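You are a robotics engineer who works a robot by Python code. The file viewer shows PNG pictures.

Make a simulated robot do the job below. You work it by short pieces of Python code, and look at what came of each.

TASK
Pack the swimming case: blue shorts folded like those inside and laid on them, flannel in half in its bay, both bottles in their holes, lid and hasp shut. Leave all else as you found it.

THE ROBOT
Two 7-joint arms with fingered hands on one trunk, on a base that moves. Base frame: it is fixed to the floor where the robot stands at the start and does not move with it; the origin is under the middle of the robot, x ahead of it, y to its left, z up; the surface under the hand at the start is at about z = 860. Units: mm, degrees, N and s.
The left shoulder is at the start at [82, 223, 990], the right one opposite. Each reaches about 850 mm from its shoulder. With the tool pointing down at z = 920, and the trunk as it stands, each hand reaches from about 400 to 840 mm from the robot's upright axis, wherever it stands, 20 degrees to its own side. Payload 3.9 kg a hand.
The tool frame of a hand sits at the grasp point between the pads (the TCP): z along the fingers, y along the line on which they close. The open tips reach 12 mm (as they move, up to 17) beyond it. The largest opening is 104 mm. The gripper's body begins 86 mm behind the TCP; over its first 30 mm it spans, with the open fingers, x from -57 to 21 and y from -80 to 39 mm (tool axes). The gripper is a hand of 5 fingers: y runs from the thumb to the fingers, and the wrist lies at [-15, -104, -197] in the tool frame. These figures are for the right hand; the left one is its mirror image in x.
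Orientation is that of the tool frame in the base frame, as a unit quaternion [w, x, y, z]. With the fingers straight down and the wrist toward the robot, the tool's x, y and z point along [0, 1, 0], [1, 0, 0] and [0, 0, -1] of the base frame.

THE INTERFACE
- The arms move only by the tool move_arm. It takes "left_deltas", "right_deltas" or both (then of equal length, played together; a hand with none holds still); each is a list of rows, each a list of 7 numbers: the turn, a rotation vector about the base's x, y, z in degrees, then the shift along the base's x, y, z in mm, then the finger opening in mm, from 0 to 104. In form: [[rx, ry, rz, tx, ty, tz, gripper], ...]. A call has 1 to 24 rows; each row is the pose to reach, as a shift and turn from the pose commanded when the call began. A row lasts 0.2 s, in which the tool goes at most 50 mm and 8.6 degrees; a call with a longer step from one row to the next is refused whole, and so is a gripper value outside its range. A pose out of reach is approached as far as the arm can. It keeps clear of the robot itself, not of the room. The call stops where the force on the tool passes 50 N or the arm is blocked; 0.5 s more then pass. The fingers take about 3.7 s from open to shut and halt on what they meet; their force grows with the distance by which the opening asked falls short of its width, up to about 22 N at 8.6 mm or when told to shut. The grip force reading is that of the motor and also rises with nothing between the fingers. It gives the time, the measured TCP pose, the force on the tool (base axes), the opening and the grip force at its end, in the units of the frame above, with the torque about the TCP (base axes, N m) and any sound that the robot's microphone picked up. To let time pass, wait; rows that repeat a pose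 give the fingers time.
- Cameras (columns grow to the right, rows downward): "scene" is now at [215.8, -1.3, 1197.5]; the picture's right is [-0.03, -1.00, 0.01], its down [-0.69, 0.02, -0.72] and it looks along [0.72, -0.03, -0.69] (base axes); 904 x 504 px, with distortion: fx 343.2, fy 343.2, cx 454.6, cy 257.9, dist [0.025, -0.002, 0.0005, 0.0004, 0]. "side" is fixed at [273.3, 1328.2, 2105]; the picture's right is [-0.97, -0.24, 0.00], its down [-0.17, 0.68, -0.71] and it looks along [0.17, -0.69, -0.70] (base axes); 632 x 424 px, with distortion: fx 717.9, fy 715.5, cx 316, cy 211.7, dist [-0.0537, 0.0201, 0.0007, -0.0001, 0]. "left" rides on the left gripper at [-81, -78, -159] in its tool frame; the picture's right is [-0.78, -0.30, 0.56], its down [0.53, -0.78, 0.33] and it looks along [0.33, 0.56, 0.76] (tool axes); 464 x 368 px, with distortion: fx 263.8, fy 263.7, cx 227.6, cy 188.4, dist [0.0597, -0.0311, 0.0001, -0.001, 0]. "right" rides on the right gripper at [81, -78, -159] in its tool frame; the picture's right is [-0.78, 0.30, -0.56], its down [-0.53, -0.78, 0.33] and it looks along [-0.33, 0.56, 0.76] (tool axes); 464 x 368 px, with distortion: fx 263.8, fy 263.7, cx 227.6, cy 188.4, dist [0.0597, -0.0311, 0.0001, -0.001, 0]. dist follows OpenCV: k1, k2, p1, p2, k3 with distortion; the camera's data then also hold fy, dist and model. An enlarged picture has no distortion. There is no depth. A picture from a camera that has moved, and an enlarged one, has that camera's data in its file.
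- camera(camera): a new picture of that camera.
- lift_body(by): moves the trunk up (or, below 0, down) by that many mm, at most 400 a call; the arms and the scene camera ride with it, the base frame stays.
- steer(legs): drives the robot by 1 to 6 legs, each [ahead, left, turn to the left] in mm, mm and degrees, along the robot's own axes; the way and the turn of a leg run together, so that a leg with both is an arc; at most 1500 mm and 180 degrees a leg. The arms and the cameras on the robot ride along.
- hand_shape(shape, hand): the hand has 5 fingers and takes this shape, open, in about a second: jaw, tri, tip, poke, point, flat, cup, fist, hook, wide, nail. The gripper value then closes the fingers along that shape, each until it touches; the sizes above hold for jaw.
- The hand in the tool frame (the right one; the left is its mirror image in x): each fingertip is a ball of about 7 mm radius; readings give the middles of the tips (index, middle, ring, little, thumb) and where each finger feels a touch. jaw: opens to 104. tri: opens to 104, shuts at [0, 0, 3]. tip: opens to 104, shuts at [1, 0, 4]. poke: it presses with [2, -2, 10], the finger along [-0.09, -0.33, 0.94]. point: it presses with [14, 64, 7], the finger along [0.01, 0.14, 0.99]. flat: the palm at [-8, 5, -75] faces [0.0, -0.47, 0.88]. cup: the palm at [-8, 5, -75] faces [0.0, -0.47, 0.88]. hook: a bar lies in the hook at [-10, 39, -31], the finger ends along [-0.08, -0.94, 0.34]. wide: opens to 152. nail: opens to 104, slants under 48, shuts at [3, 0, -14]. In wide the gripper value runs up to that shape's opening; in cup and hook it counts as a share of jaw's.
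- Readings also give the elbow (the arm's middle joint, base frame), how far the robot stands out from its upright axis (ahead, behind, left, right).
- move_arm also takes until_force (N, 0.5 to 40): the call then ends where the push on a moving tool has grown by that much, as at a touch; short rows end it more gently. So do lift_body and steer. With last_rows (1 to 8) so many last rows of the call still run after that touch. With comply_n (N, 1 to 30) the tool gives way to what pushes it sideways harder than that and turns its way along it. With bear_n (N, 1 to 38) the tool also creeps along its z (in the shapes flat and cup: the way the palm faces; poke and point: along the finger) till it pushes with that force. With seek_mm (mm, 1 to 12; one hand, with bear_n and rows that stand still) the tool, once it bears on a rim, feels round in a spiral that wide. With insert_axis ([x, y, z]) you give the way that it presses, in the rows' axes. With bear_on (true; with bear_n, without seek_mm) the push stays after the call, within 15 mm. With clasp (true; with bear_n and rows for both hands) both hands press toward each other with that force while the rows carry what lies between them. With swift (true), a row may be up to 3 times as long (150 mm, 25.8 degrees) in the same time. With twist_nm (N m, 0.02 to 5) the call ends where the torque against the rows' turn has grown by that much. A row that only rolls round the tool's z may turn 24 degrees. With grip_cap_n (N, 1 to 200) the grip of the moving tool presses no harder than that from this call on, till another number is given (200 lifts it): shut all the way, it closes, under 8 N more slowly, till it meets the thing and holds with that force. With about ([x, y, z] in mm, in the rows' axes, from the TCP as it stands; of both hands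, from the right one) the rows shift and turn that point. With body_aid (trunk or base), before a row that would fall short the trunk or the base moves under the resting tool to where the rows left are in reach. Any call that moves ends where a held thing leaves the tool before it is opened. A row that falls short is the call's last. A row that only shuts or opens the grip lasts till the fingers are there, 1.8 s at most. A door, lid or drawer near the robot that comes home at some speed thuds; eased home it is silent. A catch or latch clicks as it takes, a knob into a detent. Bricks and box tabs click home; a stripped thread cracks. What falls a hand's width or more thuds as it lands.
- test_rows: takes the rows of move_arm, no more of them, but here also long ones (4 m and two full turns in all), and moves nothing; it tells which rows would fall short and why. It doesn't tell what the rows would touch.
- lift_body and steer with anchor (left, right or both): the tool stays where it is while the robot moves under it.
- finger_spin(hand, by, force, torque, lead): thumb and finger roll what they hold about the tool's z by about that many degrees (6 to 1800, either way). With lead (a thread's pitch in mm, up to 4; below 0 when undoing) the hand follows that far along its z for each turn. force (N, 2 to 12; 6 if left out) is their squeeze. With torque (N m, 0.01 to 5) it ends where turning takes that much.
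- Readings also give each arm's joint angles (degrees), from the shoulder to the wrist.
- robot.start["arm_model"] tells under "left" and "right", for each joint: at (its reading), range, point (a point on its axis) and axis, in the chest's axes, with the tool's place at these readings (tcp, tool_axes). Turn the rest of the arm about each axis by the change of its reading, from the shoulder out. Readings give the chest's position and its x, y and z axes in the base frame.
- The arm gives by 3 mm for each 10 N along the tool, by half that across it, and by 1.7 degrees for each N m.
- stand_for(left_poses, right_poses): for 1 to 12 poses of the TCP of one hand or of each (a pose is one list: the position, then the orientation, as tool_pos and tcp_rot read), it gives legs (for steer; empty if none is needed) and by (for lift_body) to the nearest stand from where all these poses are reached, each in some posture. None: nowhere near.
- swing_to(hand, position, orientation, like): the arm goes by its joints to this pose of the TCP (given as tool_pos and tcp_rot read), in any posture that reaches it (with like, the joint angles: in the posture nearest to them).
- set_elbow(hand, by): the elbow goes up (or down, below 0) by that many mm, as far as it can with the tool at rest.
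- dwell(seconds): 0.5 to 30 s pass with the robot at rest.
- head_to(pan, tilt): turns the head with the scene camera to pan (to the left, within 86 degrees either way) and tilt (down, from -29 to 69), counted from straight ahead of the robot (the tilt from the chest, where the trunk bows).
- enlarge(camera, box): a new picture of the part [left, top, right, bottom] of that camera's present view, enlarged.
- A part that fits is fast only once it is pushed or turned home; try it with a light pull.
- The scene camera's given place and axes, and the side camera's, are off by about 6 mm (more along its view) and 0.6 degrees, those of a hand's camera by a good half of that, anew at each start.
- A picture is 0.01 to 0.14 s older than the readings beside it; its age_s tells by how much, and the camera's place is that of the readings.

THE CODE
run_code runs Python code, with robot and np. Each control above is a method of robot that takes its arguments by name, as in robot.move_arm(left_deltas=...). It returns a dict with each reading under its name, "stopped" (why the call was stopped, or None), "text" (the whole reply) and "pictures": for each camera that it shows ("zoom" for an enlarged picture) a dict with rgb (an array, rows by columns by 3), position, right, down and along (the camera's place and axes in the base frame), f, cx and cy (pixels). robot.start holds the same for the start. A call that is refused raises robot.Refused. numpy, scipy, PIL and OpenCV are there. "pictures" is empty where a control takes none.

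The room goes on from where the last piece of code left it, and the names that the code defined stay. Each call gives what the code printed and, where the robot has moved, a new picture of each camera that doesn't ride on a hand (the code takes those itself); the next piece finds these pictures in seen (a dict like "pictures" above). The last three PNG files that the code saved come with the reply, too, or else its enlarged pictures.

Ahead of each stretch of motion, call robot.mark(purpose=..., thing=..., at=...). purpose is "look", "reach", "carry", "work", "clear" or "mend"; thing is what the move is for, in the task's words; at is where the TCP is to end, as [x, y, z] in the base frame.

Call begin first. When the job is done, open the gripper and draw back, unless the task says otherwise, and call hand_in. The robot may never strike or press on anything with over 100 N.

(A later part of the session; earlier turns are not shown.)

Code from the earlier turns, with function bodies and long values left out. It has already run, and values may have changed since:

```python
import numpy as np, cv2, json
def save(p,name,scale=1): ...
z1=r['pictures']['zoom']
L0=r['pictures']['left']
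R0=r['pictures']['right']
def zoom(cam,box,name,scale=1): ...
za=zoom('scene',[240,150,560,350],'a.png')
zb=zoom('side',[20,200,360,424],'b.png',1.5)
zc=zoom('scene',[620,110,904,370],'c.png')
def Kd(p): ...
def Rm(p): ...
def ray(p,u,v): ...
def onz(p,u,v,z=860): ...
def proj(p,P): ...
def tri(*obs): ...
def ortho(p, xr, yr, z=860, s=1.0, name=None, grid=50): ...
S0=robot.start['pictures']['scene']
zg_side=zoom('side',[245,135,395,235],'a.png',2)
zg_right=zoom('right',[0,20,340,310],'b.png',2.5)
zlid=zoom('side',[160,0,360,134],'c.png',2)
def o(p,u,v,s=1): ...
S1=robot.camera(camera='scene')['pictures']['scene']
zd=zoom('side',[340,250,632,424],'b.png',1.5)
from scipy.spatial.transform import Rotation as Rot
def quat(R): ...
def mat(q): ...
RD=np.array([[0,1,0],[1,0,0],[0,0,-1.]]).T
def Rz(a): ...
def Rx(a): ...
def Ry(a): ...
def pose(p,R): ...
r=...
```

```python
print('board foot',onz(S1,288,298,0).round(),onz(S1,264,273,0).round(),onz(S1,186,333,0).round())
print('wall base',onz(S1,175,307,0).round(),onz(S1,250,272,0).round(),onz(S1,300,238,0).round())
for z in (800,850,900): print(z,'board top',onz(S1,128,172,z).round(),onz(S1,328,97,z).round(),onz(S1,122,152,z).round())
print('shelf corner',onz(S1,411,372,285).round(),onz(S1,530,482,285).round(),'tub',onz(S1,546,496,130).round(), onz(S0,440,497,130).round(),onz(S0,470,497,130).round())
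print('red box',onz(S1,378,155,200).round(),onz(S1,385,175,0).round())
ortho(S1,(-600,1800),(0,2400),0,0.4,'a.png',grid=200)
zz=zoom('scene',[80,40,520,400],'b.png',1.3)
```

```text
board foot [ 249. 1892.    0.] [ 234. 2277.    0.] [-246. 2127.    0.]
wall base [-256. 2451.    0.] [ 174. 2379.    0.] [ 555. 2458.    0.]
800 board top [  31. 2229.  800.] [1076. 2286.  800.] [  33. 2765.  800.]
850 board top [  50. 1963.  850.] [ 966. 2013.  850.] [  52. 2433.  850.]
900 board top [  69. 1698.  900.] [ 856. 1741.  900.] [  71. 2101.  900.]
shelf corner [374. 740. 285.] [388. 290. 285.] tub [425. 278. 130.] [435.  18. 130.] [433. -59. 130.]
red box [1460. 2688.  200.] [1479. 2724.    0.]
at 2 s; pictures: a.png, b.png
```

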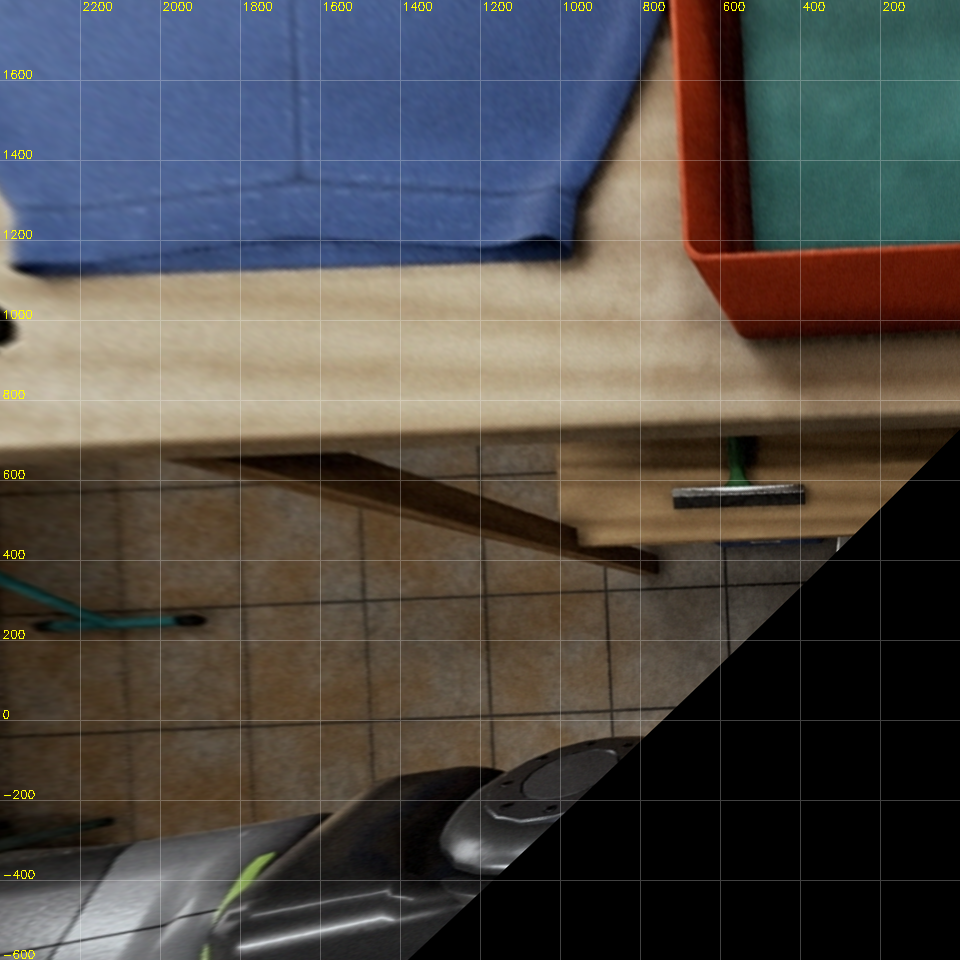

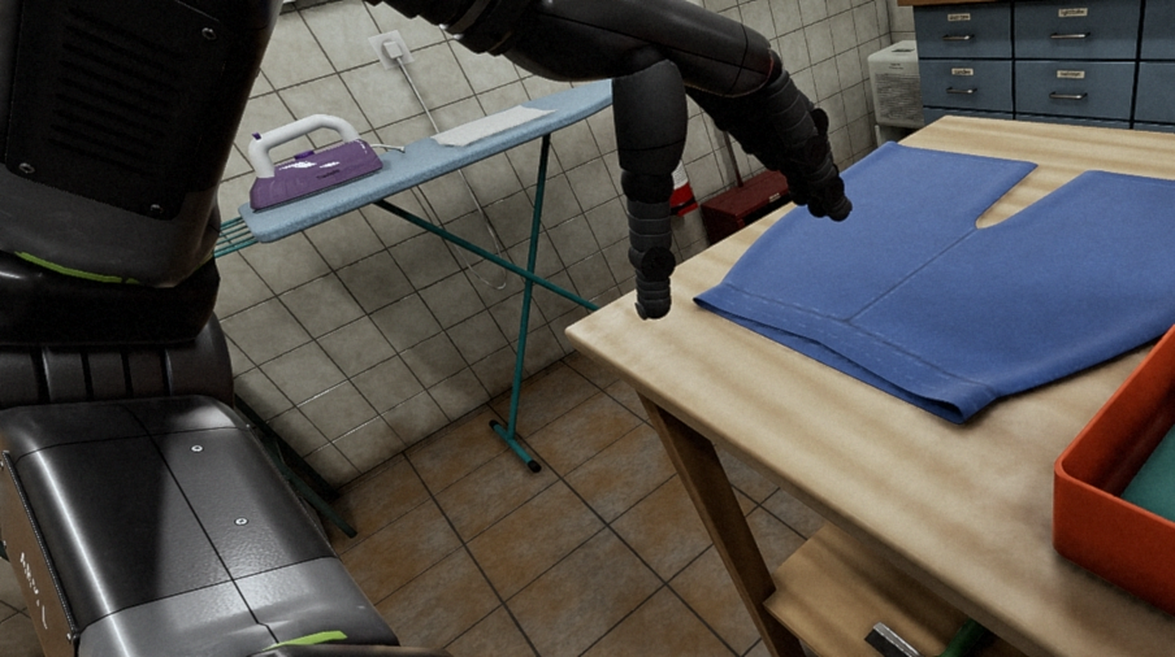

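```python
from scipy.optimize import least_squares
AM=robot.start['arm_model']
st=r if False else robot.start
def fk(h,q):
    m=AM[h]; R=np.eye(3); t=np.zeros(3); pts=[]
    for i in range(7):
        a=np.array(m['axis'][i]); a=a/np.linalg.norm(a); p=np.array(m['point'][i])
        pts.append(R@p+t)
        Ri=Rot.from_rotvec(a*np.radians(q[i]-m['at'][i])).as_matrix()
        t=t+R@(p-Ri@p); R=R@Ri
    return R@np.array(m['tcp'])+t, R@np.array(m['tool_axes']).T, np.array(pts)
def chest(s): return np.array(s['chest position']), np.array(s['chest axes']).T
def ik(h,P,R,C,q0=None,w=0.02):
    c,Rc=C; m=AM[h]; lo,hi=np.array(m['range']).T
    q0=np.clip(np.array(m['at'] if q0 is None else q0,float),lo+2.1,hi-2.1)
    def f(q):
        p,Rt,_=fk(h,q)
        return np.r_[Rc@p+c-P, 200*Rot.from_matrix((Rc@Rt)@R.T).as_rotvec(), w*(q-q0)]
    s=least_squares(f,q0,bounds=(lo+2,hi-2),max_nfev=60)
    e=f(s.x); pts=fk(h,s.x)[2]@Rc.T+c
    return s.x,np.linalg.norm(e[:3]),np.degrees(np.linalg.norm(e[3:6])/200),pts
C0=chest(robot.start)
for h,y in (('left',215),('right',-215)):
  for tilt in (-20,0,20,40):
    q=None; out=[]
    for x in (450,400,350,300,260):
        q,e,a,pts=ik(h,np.array([x,y,865.]),Ry(-tilt)@RD,C0,q); out.append((x,round(e),round(a)))
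    q=None
    for x in (600,750,790,810,830,860,890):
        q,e,a,pts=ik(h,np.array([x,y,875.]),Ry(-tilt)@RD,C0,q); out.append((x,round(e),round(a)))
    print(h,tilt,out)
for x in (300,350,400,800,830,860):
    r=robot.stand_for(left_poses=[pose([x,215,868],RD)],right_poses=[pose([x,-215,868],RD)]); print(x,r['text'].replace('\n',' '))
for a,b in ((300,800),(350,800),(380,800),(400,800),(400,830),(420,830),(400,850)):
    r=robot.stand_for(left_poses=[pose([a,215,868],RD),pose([b,215,868],RD)]); print(a,b,r['text'].replace('\n',' '))
```

```text
left -20 [(450, 0, 0), (400, 0, 0), (350, 0, 0), (300, 16, 5), (260, 35, 10), (600, 0, 0), (750, 45, 14), (790, 64, 19), (810, 74, 21), (830, 84, 24), (860, 101, 27), (890, 119, 30)]
left 0 [(450, 0, 0), (400, 8, 3), (350, 29, 9), (300, 50, 15), (260, 68, 20), (600, 0, 0), (750, 15, 4), (790, 34, 9), (810, 45, 11), (830, 57, 14), (860, 75, 17), (890, 95, 20)]
left 20 [(450, 21, 6), (400, 44, 13), (350, 63, 20), (300, 84, 26), (260, 102, 30), (600, 0, 0), (750, 0, 0), (790, 7, 2), (810, 19, 4), (830, 32, 6), (860, 52, 9), (890, 75, 11)]
left 40 [(450, 61, 11), (400, 79, 21), (350, 88, 28), (300, 91, 29), (260, 92, 27), (600, 0, 0), (750, 0, 0), (790, 0, 0), (810, 3, 0), (830, 17, 2), (860, 39, 4), (890, 64, 5)]
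right -20 [(450, 0, 0), (400, 0, 0), (350, 0, 0), (300, 16, 5), (260, 35, 10), (600, 0, 0), (750, 8, 3), (790, 25, 8), (810, 34, 11), (830, 43, 14), (860, 57, 18), (890, 72, 22)]
right 0 [(450, 0, 0), (400, 8, 3), (350, 29, 9), (300, 50, 15), (260, 68, 20), (600, 0, 0), (750, 0, 0), (790, 0, 0), (810, 0, 0), (830, 9, 3), (860, 24, 7), (890, 40, 11)]
right 20 [(450, 21, 6), (400, 44, 13), (350, 63, 20), (300, 84, 26), (260, 102, 30), (600, 0, 0), (750, 0, 0), (790, 0, 0), (810, 0, 0), (830, 0, 0), (860, 0, 0), (890, 8, 2)]
right 40 [(450, 61, 11), (400, 79, 21), (350, 87, 28), (300, 94, 30), (260, 98, 29), (600, 6, 5), (750, 3, 3), (790, 2, 2), (810, 1, 1), (830, 0, 0), (860, 0, 0), (890, 0, 0)]
300 legs: [[-75.0, 0.0, 0.0]] by: 100.0
350 legs: [[-75.0, 0.0, 0.0]] by: 0.0
400 legs: [] by: 100.0
800 legs: [[75.0, -225.0, 0.0]] by: -100.0
830 legs: [[75.0, -225.0, 0.0]] by: -100.0
860 legs: None by: None
300 800 legs: [[0.0, 0.0, -30.0]] by: -100.0
350 800 legs: [[0.0, -75.0, 0.0], [0.0, 0.0, -30.0]] by: -100.0
380 800 legs: [[0.0, 0.0, -30.0]] by: -100.0
400 800 legs: [[0.0, 0.0, -30.0]] by: -100.0
400 830 legs: [[0.0, 0.0, -30.0]] by: -100.0
420 830 legs: [[0.0, 0.0, -30.0]] by: -100.0
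400 850 legs: [[0.0, 0.0, -30.0]] by: -100.0
at 2 s; pictures: scene, side
```

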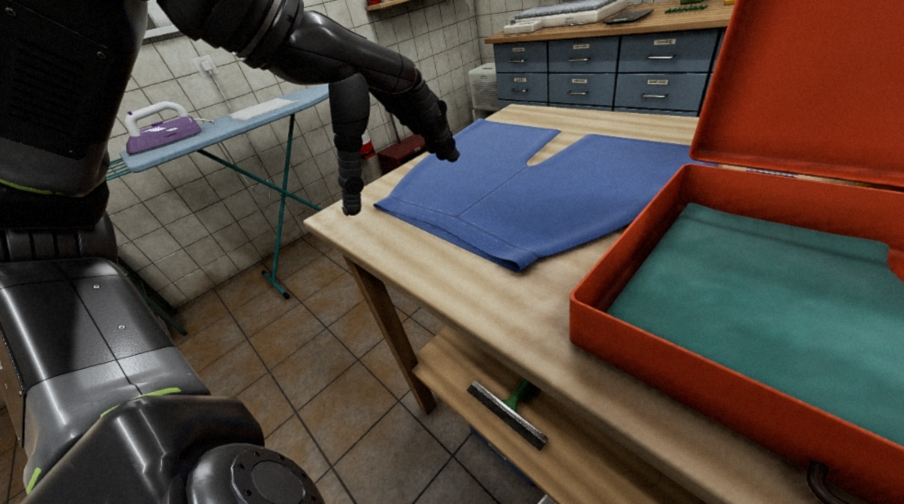

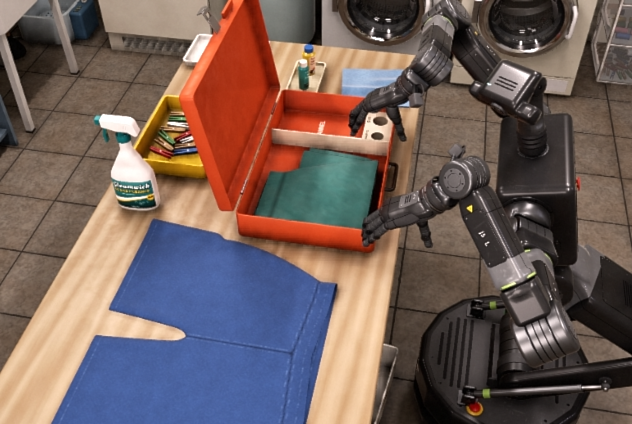

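```python
def ikm(h,P,R,C,n=12,seed=0):
    rng=np.random.default_rng(seed); lo,hi=np.array(AM[h]['range']).T; res=[]
    for k in range(n):
        q0=None if k==0 else lo+(hi-lo)*rng.uniform(0.15,0.85,7)
        q,e,a,pts=ik(h,np.array(P,float),R,C,q0,w=0.002); res.append((round(e+3*a,1),q.round(),pts[3].round()))
    res.sort(key=lambda t:t[0]); return res
for h,y in (('left',215),('right',-215)):
    for t in ikm(h,[810,y,875],RD,C0)[:8]: print(h,t)
def row(s,h,P,R,g):
    p0=np.array(s[h+'_tool_pos']); R0=mat(s[h+'_tcp_rot'])
    return list(Rot.from_matrix(R@R0.T).as_rotvec(degrees=True))+list(np.array(P)-p0)+[g]
s=robot.start
for x in (760,790,820,850):
    r=robot.test_rows(left_deltas=[row(s,'left',[450,215,875],RD,40),row(s,'left',[x,215,875],RD,40)]); print(x,r['text'])
```

```text
left (np.float64(0.0), array([113.,   9., -96.,  17.,  91., -60.,   9.]), array([ 406.,  252., 1035.]))
left (np.float64(0.0), array([106.,  -4.,  35.,  17., -33., -68.,  -6.]), array([ 409.,  211., 1012.]))
left (np.float64(0.0), array([105.,  -4.,  34.,  17., -32., -68.,  -6.]), array([ 409.,  212., 1011.]))
left (np.float64(0.0), array([106.,   6., -38.,  17.,  36., -67.,   5.]), array([ 409.,  243., 1012.]))
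left (np.float64(0.0), array([106.,   6., -39.,  17.,  37., -67.,   5.]), array([ 409.,  243., 1013.]))
left (np.float64(0.5), array([ 113.,    9.,  -94.,   18.,  -91.,   60., -170.]), array([ 405.,  255., 1034.]))
left (np.float64(0.5), array([ 113.,    9.,  -95.,   18.,  -90.,   60., -170.]), array([ 405.,  255., 1035.]))
left (np.float64(0.5), array([ 113.,    9.,  -95.,   18.,  -90.,   60., -170.]), array([ 405.,  255., 1035.]))
right (np.float64(0.0), array([113.,   9., -96.,  17.,  91., -60.,   9.]), array([ 406., -252., 1035.]))
right (np.float64(0.0), array([105.,  -4.,  31.,  16., -29., -68.,  -5.]), array([ 409., -213., 1011.]))
right (np.float64(0.0), array([105.,  -3.,  28.,  16., -26., -68.,  -5.]), array([ 409., -215., 1011.]))
right (np.float64(0.0), array([106.,   6., -38.,  17.,  36., -67.,   5.]), array([ 409., -242., 1013.]))
right (np.float64(0.0), array([106.,   6., -40.,  17.,  38., -67.,   5.]), array([ 409., -243., 1014.]))
right (np.float64(0.5), array([ 113.,    9.,  -95.,   18.,  -90.,   60., -170.]), array([ 405., -255., 1035.]))
right (np.float64(0.5), array([ 113.,    9.,  -94.,   18.,  -91.,   60., -170.]), array([ 405., -256., 1035.]))
right (np.float64(0.5), array([ 113.,    9.,  -95.,   18.,  -90.,   60., -170.]), array([ 405., -256., 1035.]))
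760 left hand would fall short: row 2 (row 2: joint 2 at its end (1 is at the shoulder); short by 36.0 mm and 0.0 degrees; another posture of the arm reaches the last pose; with body_aid the robot looks for a place from which the rows are in reach)
left fingertips at the last pose, as now bent (base frame): [[817.0, 208.0, 873.0], [818.0, 225.0, 872.0], [819.0, 242.0, 876.0], [816.0, 257.0, 895.0], [700.0, 214.0, 874.0]]
790 left hand would fall short: row 2 (row 2: joint 1, 2 at its end (1 is at the shoulder); short by 65.0 mm and 0.0 degrees; another posture of the arm reaches the last pose; with body_aid the robot looks for a place from which the rows are in reach)
left fingertips at the last pose, as now bent (base frame): [[847.0, 208.0, 873.0], [848.0, 225.0, 872.0], [849.0, 242.0, 876.0], [846.0, 257.0, 895.0], [730.0, 214.0, 874.0]]
820 left hand would fall short: row 2 (row 2: joint 1, 2 at its end (1 is at the shoulder); short by 94.0 mm and 0.0 degrees; the last pose is in reach with the trunk moved by -50.0 mm; with body_aid the robot looks for a place from which the rows are in reach)
left fingertips at the last pose, as now bent (base frame): [[877.0, 208.0, 873.0], [878.0, 225.0, 872.0], [879.0, 242.0, 876.0], [876.0, 257.0, 895.0], [760.0, 214.0, 874.0]]
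850 left hand would fall short: row 2 (row 2: joint 1, 2 at its end (1 is at the shoulder); short by 125.0 mm and 0.0 degrees; no clear posture reaches the last pose from here; it does with the base 100.0 mm ahead and 0.0 to the left; it does with the tool turned by [0.0, -30.0, 0.0] degrees about the base axes; with body_aid the robot looks for a place from which the rows are in reach)
left fingertips at the last pose, as now bent (base frame): [[907.0, 208.0, 873.0], [908.0, 225.0, 872.0], [909.0, 242.0, 876.0], [906.0, 257.0, 895.0], [790.0, 214.0, 874.0]]
at 2 s; pictures: scene, side
```

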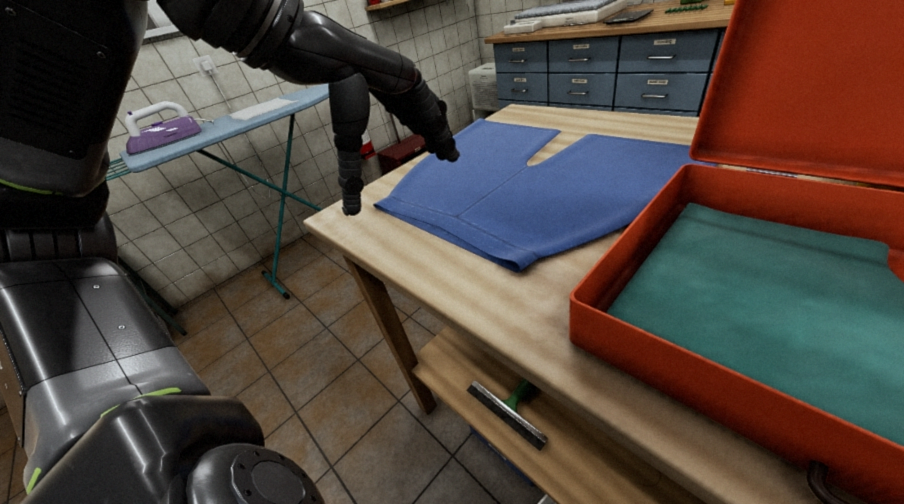

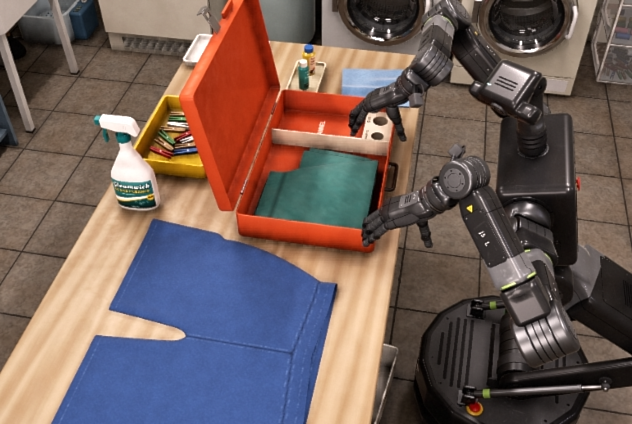

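```python
def Vm(th):
    th=np.radians(th)
    if abs(th)<1e-6: return np.eye(2)
    return np.array([[np.sin(th),-(1-np.cos(th))],[1-np.cos(th),np.sin(th)]])/th
def leg(a,b):
    d=Rz(-a[2])[:2,:2]@(np.array(b[:2],float)-np.array(a[:2],float)); th=b[2]-a[2]
    v=np.linalg.solve(Vm(th),d); return [float(v[0]),float(v[1]),float(th)]
def along(a,l,t):
    d=Rz(a[2])[:2,:2]@(Vm(l[2]*t)@(np.array(l[:2])*t)); return np.array([a[0]+d[0],a[1]+d[1],a[2]+l[2]*t])
A=[0,780,0]; B=[715,1275,-87]
l2=leg(A,B); print(l2)
for t in np.linspace(0,1,8):
    p=along(A,l2,t); rear=p[:2]-440*np.array([np.cos(np.radians(p[2])),np.sin(np.radians(p[2]))])
    print(p.round(),'leg',np.hypot(p[0]-371,p[1]-790).round(),'corner',np.hypot(p[0]-324,p[1]-814).round(),'rear',rear.round())
def brief(s,hs=('left','right')):
    print('t',s['time'],'stopped',s['stopped'],'base',s['robot x, y, heading'],'chest',s['chest position'])
    for h in hs: print(' ',h,s[h+'_tool_pos'],s[h+'_tcp_rot'],'F',s[h+'_contact_force'],'w',s[h+'_width'],'g',s[h+'_grasp_force'],'q',s[h+'_joint angles'])
```

```text
[196.2220680492547, 938.865323148798, -87.0]
[  0. 780.   0.] leg 371.0 corner 326.0 rear [-440.  780.]
[ 42. 910. -12.] leg 350.0 corner 298.0 rear [-387. 1005.]
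[ 112. 1028.  -25.] leg 352.0 corner 301.0 rear [-288. 1213.]
[ 205. 1128.  -37.] leg 377.0 corner 336.0 rear [-145. 1395.]
[ 317. 1206.  -50.] leg 419.0 corner 392.0 rear [  33. 1542.]
[ 444. 1258.  -62.] leg 473.0 corner 460.0 rear [ 238. 1647.]
[ 578. 1281.  -75.] leg 533.0 corner 532.0 rear [ 461. 1705.]
[ 715. 1275.  -87.] leg 595.0 corner 604.0 rear [ 692. 1714.]
at 2 s; pictures: none, as the robot has not moved
```

```python
robot.mark(purpose='reach',thing='blue shorts',at=[900,845,960])
s=robot.steer(legs=[[0,783,0],[l2[0]*0.35,l2[1]*0.35,l2[2]*0.35]]); brief(s); print(along(A,l2,0.35))
```

```text
t 8.2 stopped None base [153.7, 1077.3, -30.5] chest [189.3, 1054.1, 999.6]
  left [619.5, 1203.5, 1075.5] [-0.001, 0.868, 0.497, 0.0] F [-0.1, -0.3, 0.0] w 103.6 g 0.1 q [35.9, 107.2, 32.9, 119.9, 112.6, -95.4, 38.2]
  right [530.0, 858.9, 1054.4] [-0.001, 0.868, 0.496, 0.0] F [-0.3, 0.4, 0.2] w 103.6 g 0.0 q [144.8, 18.6, -82.9, 104.0, -85.0, 97.2, -94.0]
[ 150.77266153 1075.52733333  -30.45      ]
at 8 s; pictures: scene, side
```

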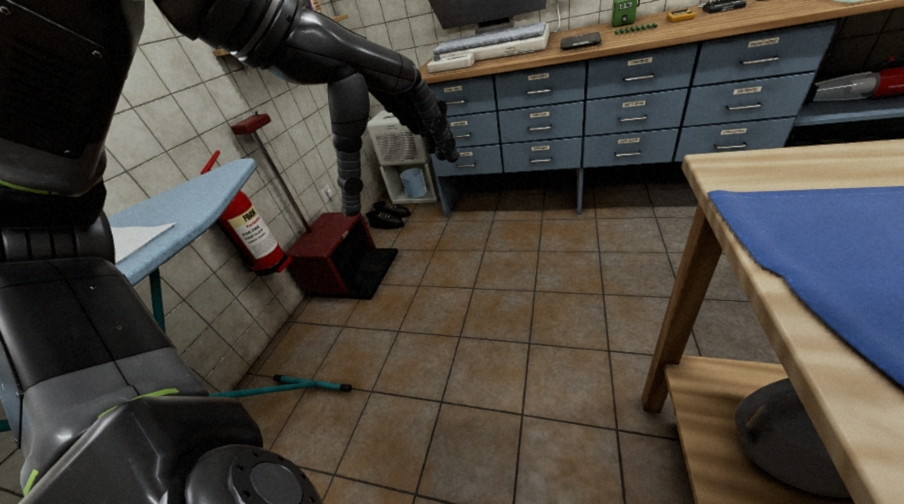

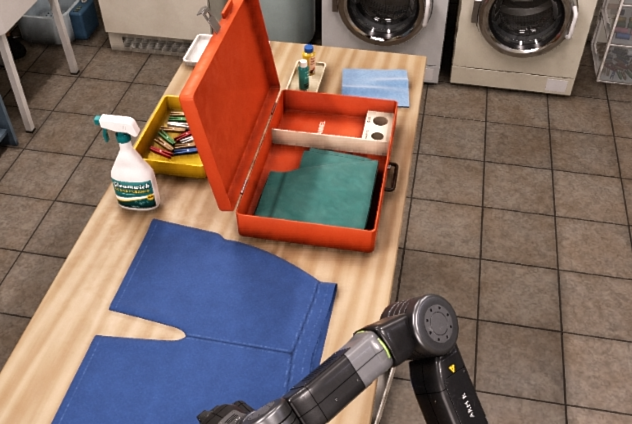

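```python
S2=seen['scene']; D1=seen['side']
print('rear leg foot',onz(S2,643,408,0).round(),onz(S2,660,413,0).round())
for z in (260,285,310): print(z,'shelf end',onz(S2,665,366,z).round(),onz(S2,693,500,z).round())
print('board',onz(S2,135,283,860).round(),onz(S2,254,162,860).round(),'foot',onz(S2,350,388,0).round())
print('table FL',tri(o(S2,684,156),o(S1,511,104)),'hem L',tri(o(S2,708,192),o(S1,477,119)))
zcase=zoom('side',[225,40,425,260],'a.png',2)
zhem=zoom('scene',[670,150,904,400],'b.png',1.3)
s=robot.steer(legs=[leg(s['robot x, y, heading'],B)]); brief(s)
s=robot.head_to(pan=0,tilt=30)
```

```text
rear leg foot [1020.  825.    0.] [1013.  778.    0.]
260 shelf end [1012.  805.  260.] [688. 799. 260.]
285 shelf end [995. 811. 285.] [679. 806. 285.]
310 shelf end [977. 817. 310.] [670. 812. 310.]
board [ 628. 1870.  860.] [1191. 2084.  860.] foot [ 890. 1907.    0.]
table FL (array([1080.8,  861. ,  858. ]), [1.5, 1.5]) hem L (array([919.7, 856.9, 869.4]), [0.3, 0.3])
t 12.0 stopped None base [712.7, 1277.4, -86.5] chest [718.7, 1235.1, 999.6]
  left [1082.4, 961.0, 1075.5] [-0.001, 1.0, 0.031, 0.0] F [0.0, 0.2, -0.1] w 103.6 g 0.1 q [35.9, 107.2, 32.9, 119.9, 112.6, -95.4, 38.2]
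  right [746.3, 843.6, 1054.7] [-0.002, 1.0, 0.03, 0.0] F [0.4, 0.0, 0.3] w 103.6 g 0.1 q [144.8, 18.6, -82.8, 104.0, -84.9, 97.2, -94.0]
at 14 s; pictures: scene, side, a.png, b.png
```

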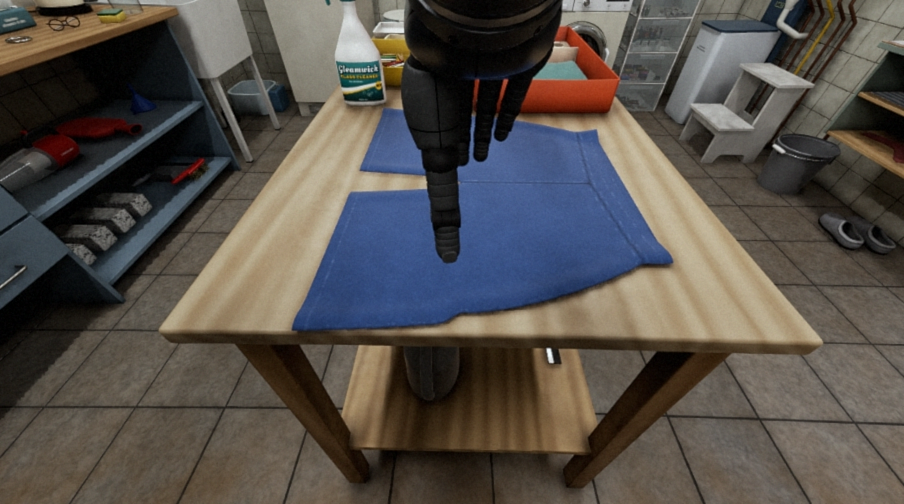

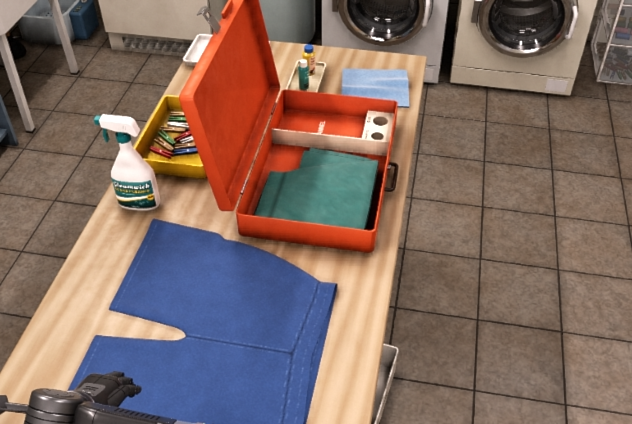

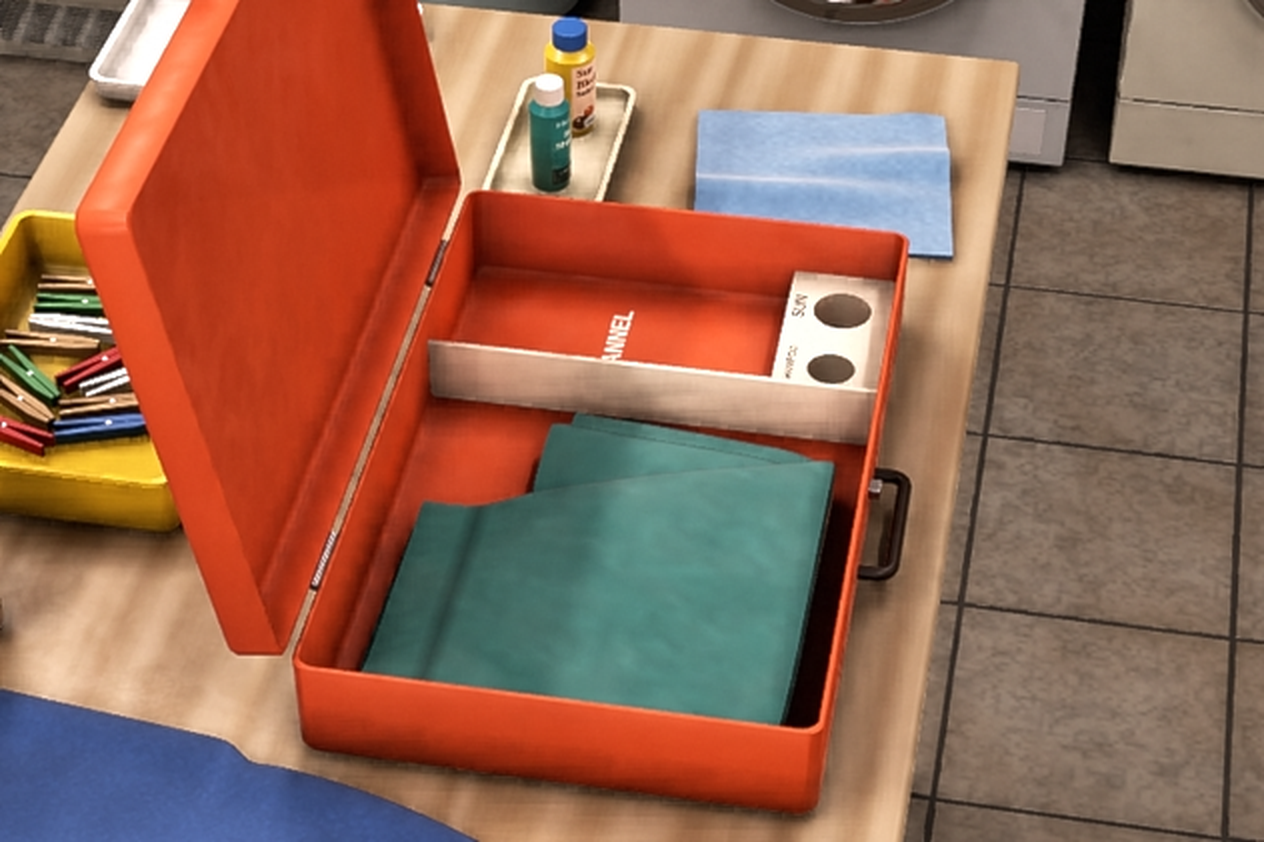

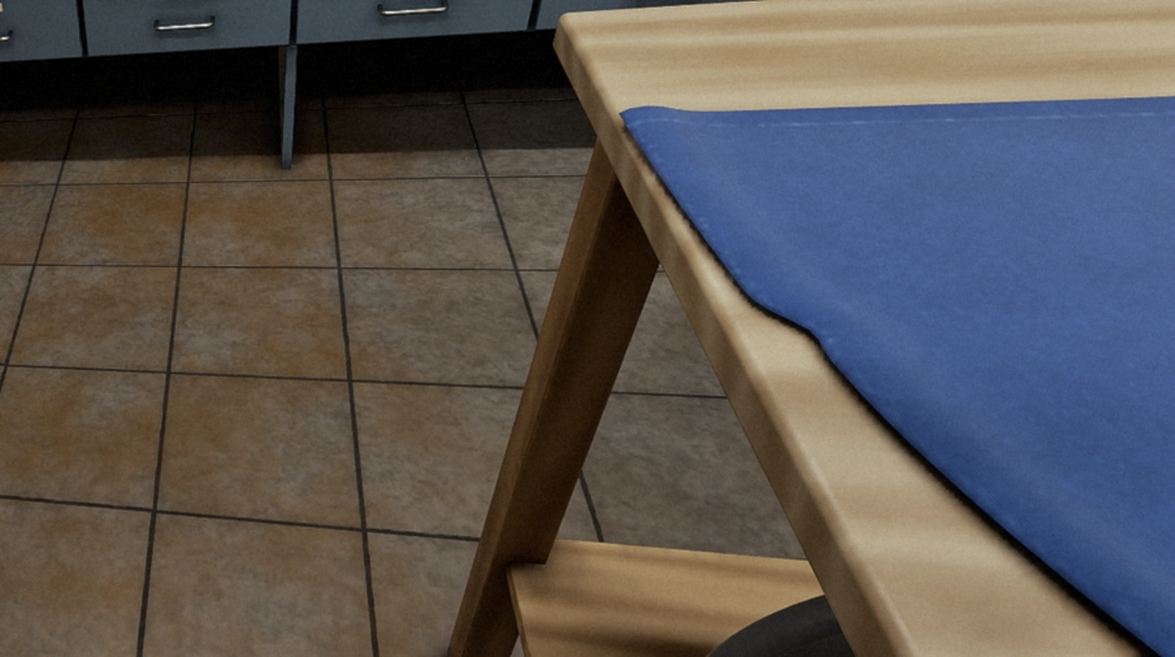

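```python
S3=seen['scene']; D2=seen['side']
ortho(S3,(300,1100),(150,900),864,1.3,'a.png')
z3a=zoom('scene',[260,240,480,360],'b.png',1.3)
z3b=zoom('scene',[520,170,720,310],'c.png',1.3)
print('shelf',tri(o(S3,350,447),o(S2,665,366)), onz(S3,350,447,270).round(),onz(S3,589,453,270).round())
print('table corners',onz(S3,160,331).round(),onz(S3,822,344).round())
print('hem L',tri(o(S3,294,329),o(S2,708,192),o(S1,477,119)))
print('waist L',tri(o(S3,672,263),o(S1,374,205)))
print('waist R',tri(o(S3,597,130),o(zb,884,235,1.5)))
print('hem R',tri(o(S3,384,109),o(zb,376,55,1.5)))
print('hem R in',tri(o(S3,360,170),o(zb,252,305,1.5)),'hem L in',tri(o(S3,350,192),o(zb,216,378,1.5)))
print('seam top',tri(o(S3,590,183),o(zb,762,427,1.5),o(S1,459,216)))
```

```text
shelf (array([997.9, 807.6, 281.4]), [2.5, 2.5]) [1002.  802.  270.] [420. 778. 270.]
table corners [1076.  862.  860.] [342. 833. 860.]
hem L (array([920.9, 857.3, 869.2]), [0.9, 0.7, 0.8])
waist L (array([453.9, 718.7, 862.4]), [2.2, 2.2])
waist R (array([468.8, 321.7, 870.5]), [2.1, 2.1])
hem R (array([954.9, 216.9, 861.3]), [0.1, 0.1])
hem R in (array([943. , 496.6, 857.1]), [0.5, 0.5]) hem L in (array([942.5, 565.2, 853.3]), [1.7, 1.7])
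seam top (array([520.7, 517.8, 861.8]), [2.5, 2.2, 1.3])
at 14 s; pictures: a.png, b.png, c.png
```

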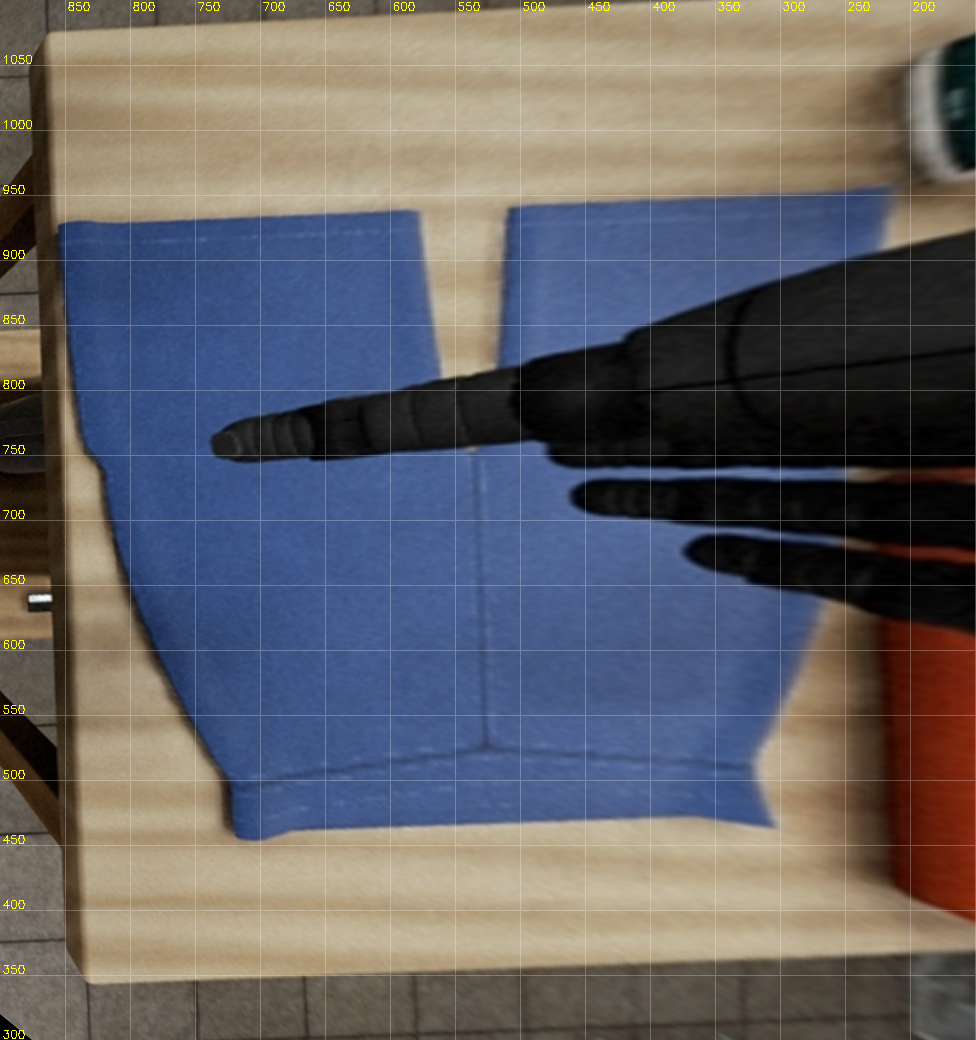

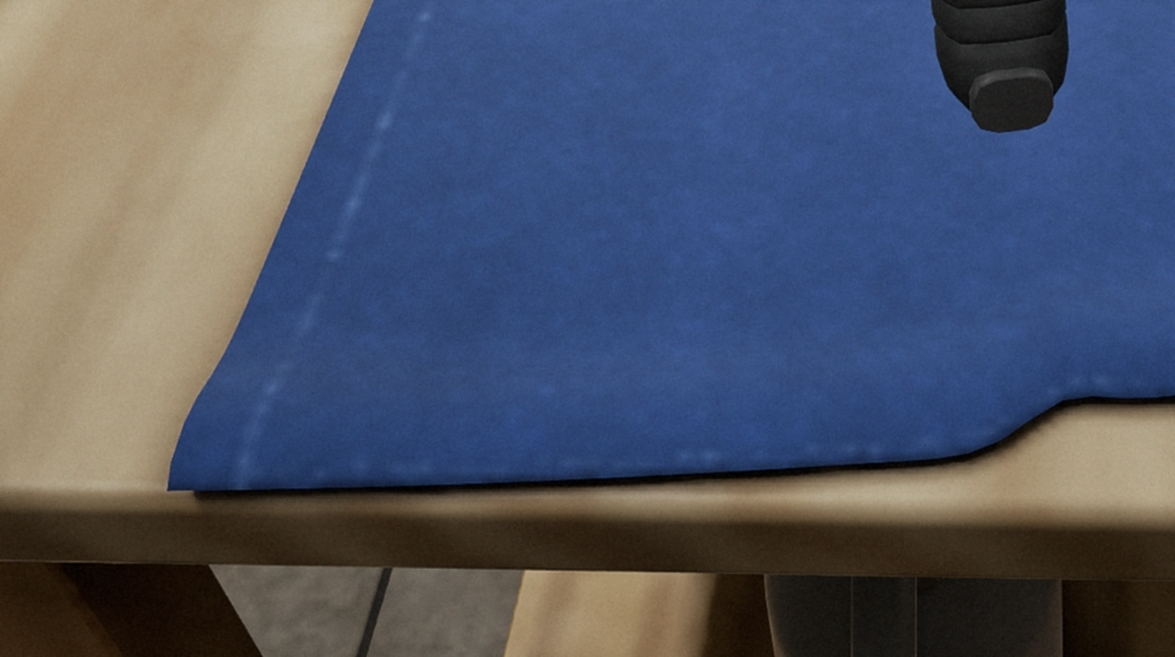

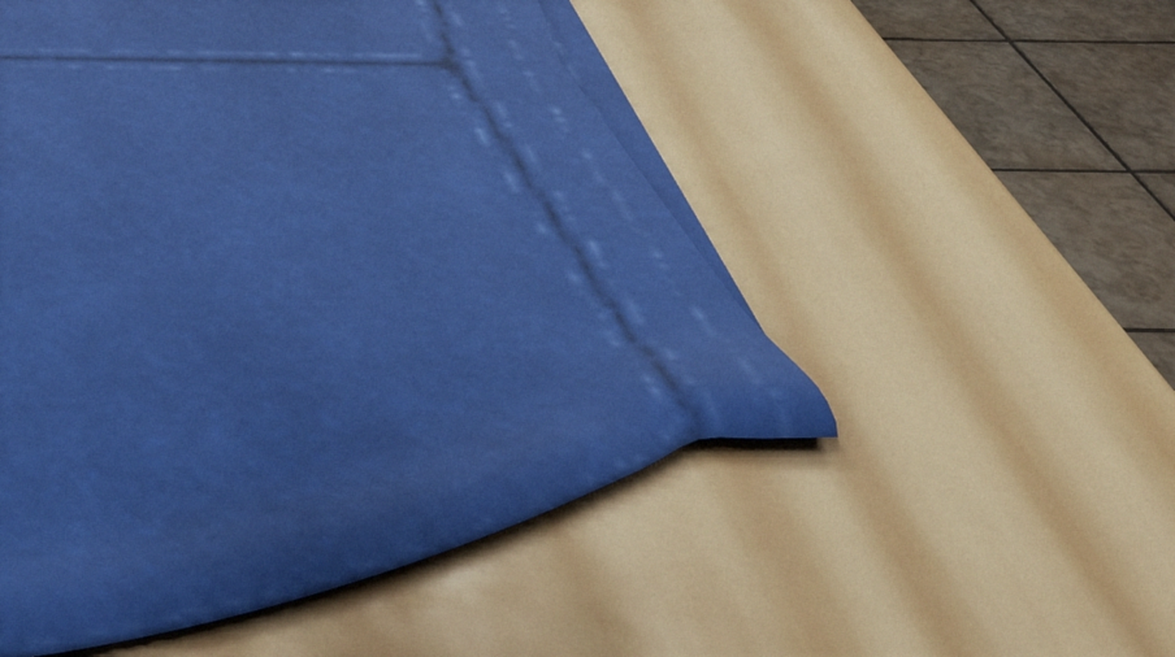

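```python
def cur(): 
    return robot.dwell(seconds=0.5)
C=chest(s)
RF=Rz(-87)@RD
def mirror(P,p0=np.array([520.7,519.]),p1=np.array([750.,531.5])):
    d=(p1-p0)/np.linalg.norm(p1-p0); v=np.array(P[:2],float)-p0; return p0+2*(v@d)*d-v
print('mirror hem',mirror([921,857]),'waist',mirror([454,719]))
GL=np.array([893,838.]); GR=np.array([483,706.])
print(mirror(GL),mirror(GR))
def margin(h,q):
    lo,hi=np.array(AM[h]['range']).T; return np.minimum(q-lo,hi-q)
for h,G in (('left',GL),('right',GR)):
    for q0 in ([130,30,-70,100,70,-90,20],[120,50,-60,100,60,-90,40],[140,20,-90,100,90,-90,0],[100,40,-40,100,50,-100,30]):
        q,e,a,pts=ik(h,np.r_[G,930],RF,C,q0,w=0.01); q2,e2,a2,pts2=ik(h,np.r_[G,868],RF,C,q,w=0.01)
        print(h,q.round(),round(e,1),pts[3].round(),'|',q2.round(),round(e2,1),margin(h,q2).min().round())
```

```text
mirror hem [955.36996655 226.51733355] waist [476.13614308 312.93459131]
[925.47050711 242.36101761] [503.55113479 329.00998336]
left [117.  48. -73. 130.  76. -99.  78.] 0.0 [1189. 1000. 1045.] | [110.  50. -78. 135.  67. -94.  81.] 0.0 9.0
left [ 111.   47.  -66.  130.   74. -103.   76.] 0.0 [1184.  990. 1024.] | [103.  49. -71. 135.  65. -98.  79.] 0.0 9.0
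left [132.  50. -90. 130.  81. -88.  80.] 0.0 [1192. 1025. 1094.] | [125.  51. -95. 135.  70. -84.  85.] 0.0 9.0
left [  99.   42.  -52.  130.   69. -113.   73.] 0.0 [1165.  969.  978.] | [  91.   45.  -57.  135.   61. -107.   74.] 0.0 8.0
right [112.  59. -74. 109.  73. -86.  49.] 0.0 [ 239.  984. 1021.] | [106.  61. -77. 113.  67. -79.  52.] 0.0 31.0
right [105.  57. -65. 109.  70. -90.  47.] 0.0 [ 243.  977. 1001.] | [ 99.  60. -68. 113.  65. -83.  50.] 0.0 31.0
right [128.  60. -94. 109.  78. -78.  51.] 0.0 [ 236.  999. 1061.] | [122.  62. -97. 113.  71. -72.  55.] 0.0 31.0
right [  86.   48.  -38.  109.   59. -104.   41.] 0.0 [276. 949. 933.] | [ 77.  51. -39. 113.  55. -97.  42.] 0.0 18.0
at 14 s; pictures: none, as the robot has not moved
```

```python
from scipy.spatial.transform import Slerp
from scipy.interpolate import PchipInterpolator
ST={'s':s}
CMD={}
def upd(s): ST['s']=s; return s
def now(h):
    s=ST['s']; return np.array(s[h+'_tool_pos'],float), mat(s[h+'_tcp_rot'])
def sample(h,wps,n,g0=None,ease=True):
    """wps: list of (P,R,g); smooth path from the present pose through them"""
    p0,R0=now(h); g0=ST['s'][h+'_width'] if g0 is None else g0
    Ps=[p0]+[np.array(w[0],float) for w in wps]; Rs=[R0]+[w[1] for w in wps]; gs=[g0]+[w[2] for w in wps]
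    d=[max(np.linalg.norm(Ps[i+1]-Ps[i])/50,np.degrees(Rot.from_matrix(Rs[i+1]@Rs[i].T).magnitude())/8.6,1e-3) for i in range(len(wps))]
    t=np.r_[0,np.cumsum(d)]; t/=t[-1]
    u=np.arange(1,n+1)/n
    if ease: u=0.5*u+0.5*(3*u**2-2*u**3)
    u=np.clip(u,0,1)
    P=PchipInterpolator(t,np.array(Ps))(u) if len(wps)>1 else p0+np.outer(u,Ps[1]-p0)
    Rr=Slerp(t,Rot.from_matrix(np.array(Rs)))(u); g=np.interp(u,t,gs)
    return [list((Rr[i]*Rot.from_matrix(R0).inv()).as_rotvec(degrees=True))+list(P[i]-p0)+[float(np.clip(g[i],0,104))] for i in range(n)], sum(d)
def rows_for(L=None,R=None,n=None,speed=0.7,gl=None,gr=None,ease=True):
    hs={h:(w,g) for h,w,g in (('left',L,gl),('right',R,gr)) if w}
    if n is None: n=int(min(24,max(2,np.ceil(max(sample(h,w,2,g)[1] for h,(w,g) in hs.items())/speed))))
    return {h+'_deltas':[[round(float(x),2) for x in r] for r in sample(h,w,n,g,ease)[0]] for h,(w,g) in hs.items()}
def check(rows,quiet=False):
    t=robot.test_rows(**rows)['text']; ok='fall short' not in t or 'no row' in t.lower()
    if not quiet or not ok: print('TEST:',t)
    return ok
def run(rows,**kw):
    s=upd(robot.move_arm(**rows,**kw)); brief(s,[k[:-7] for k in rows]); return s
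robot.mark(purpose='reach',thing='blue shorts',at=[893,838,885])
s=upd(robot.swing_to(hand='left',position=[915,850,1000],orientation=quat(RF),like=[128,45,-78,122,82,-98,72])); brief(s)
rows=rows_for(L=[(np.r_[GL,900],RF,34)],R=[([560,740,1000],RF,60),(np.r_[GR,900],RF,34)],n=14)
check(rows)
```

```text
t 17.9 stopped None base [712.7, 1277.5, -86.5] chest [719.1, 1234.4, 1000.3]
  left [915.2, 849.9, 1000.3] [0.001, 1.0, 0.025, -0.001] F [0.0, -0.1, -0.1] w 103.6 g 0.1 q [127.9, 50.8, -71.1, 124.7, 87.5, -101.2, 71.8]
  right [748.3, 843.4, 1054.4] [-0.002, 1.0, 0.03, -0.001] F [-0.1, 0.1, 0.2] w 103.6 g 0.1 q [144.8, 18.3, -82.9, 103.9, -84.9, 97.2, -93.8]
TEST: every row is in reach
left fingertips at the last pose, as now bent (base frame): [[890.0, 780.0, 897.0], [907.0, 780.0, 896.0], [924.0, 780.0, 900.0], [939.0, 784.0, 919.0], [890.0, 897.0, 898.0]]
right fingertips at the last pose, as now bent (base frame): [[490.0, 649.0, 898.0], [473.0, 648.0, 897.0], [456.0, 647.0, 901.0], [441.0, 648.0, 920.0], [478.0, 766.0, 899.0]]
at 18 s; pictures: scene, side
```

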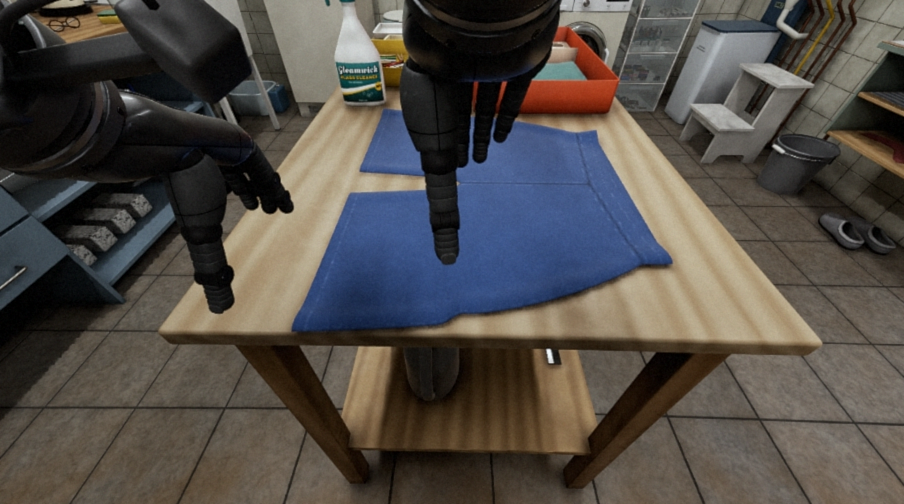

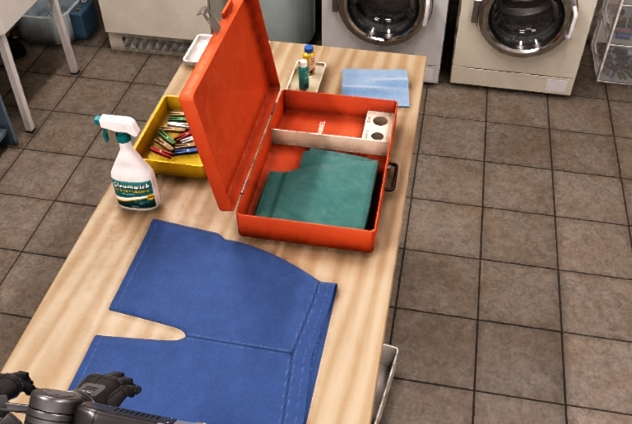

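```python
s=run(rows)
print(s['left_fingertips'],s['right_fingertips'])
def cam(c): return robot.camera(camera=c)['pictures'][c]
def both(name='a.png',sc=1.5):
    a=cam('left'); b=cam('right'); im=np.concatenate([a['rgb'],b['rgb']],1)
    save({'rgb':im},name,sc); return a,b
La,Ra=both()
def zoomat(P,half,name,c='scene',scale=1):
    p=cam(c); u,v=proj(p,P)[0]; H,W=p['rgb'].shape[:2]; hv=half*H/W
    u=np.clip(u,half,W-half); v=np.clip(v,hv,H-hv)
    return zoom(c,[int(u-half),int(v-hv),int(u+half),int(v+hv)],name,scale)
zl=zoomat(np.r_[GL,885],90,'b.png'); zr=zoomat(np.r_[GR,885],90,'c.png')
```

```text
t 22.0 stopped None base [712.7, 1277.5, -86.5] chest [717.8, 1233.6, 999.2]
  left [892.5, 837.6, 899.4] [0.0, 1.0, 0.029, 0.001] F [-0.1, 0.0, -0.2] w 35.1 g 0.1 q [117.4, 49.8, -79.3, 132.8, 73.1, -94.4, 80.7]
  right [481.6, 707.4, 901.5] [0.002, 1.0, 0.025, 0.001] F [-0.1, -0.1, 0.2] w 40.7 g 2.2 q [122.9, 61.4, -91.9, 111.6, -105.8, 76.5, -127.3]
[[-6.0, 24.7, 4.8], [11.1, 23.5, 3.6], [26.3, 24.7, -0.1], [43.4, 26.5, -12.2], [-0.4, -24.0, 2.6]] [[5.8, 34.8, 4.4], [-11.4, 24.2, 4.2], [-26.9, 25.1, -0.8], [-43.0, 27.1, -12.8], [-0.3, -25.5, 2.6]]
at 22 s; pictures: scene, side, a.png, b.png, c.png
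```

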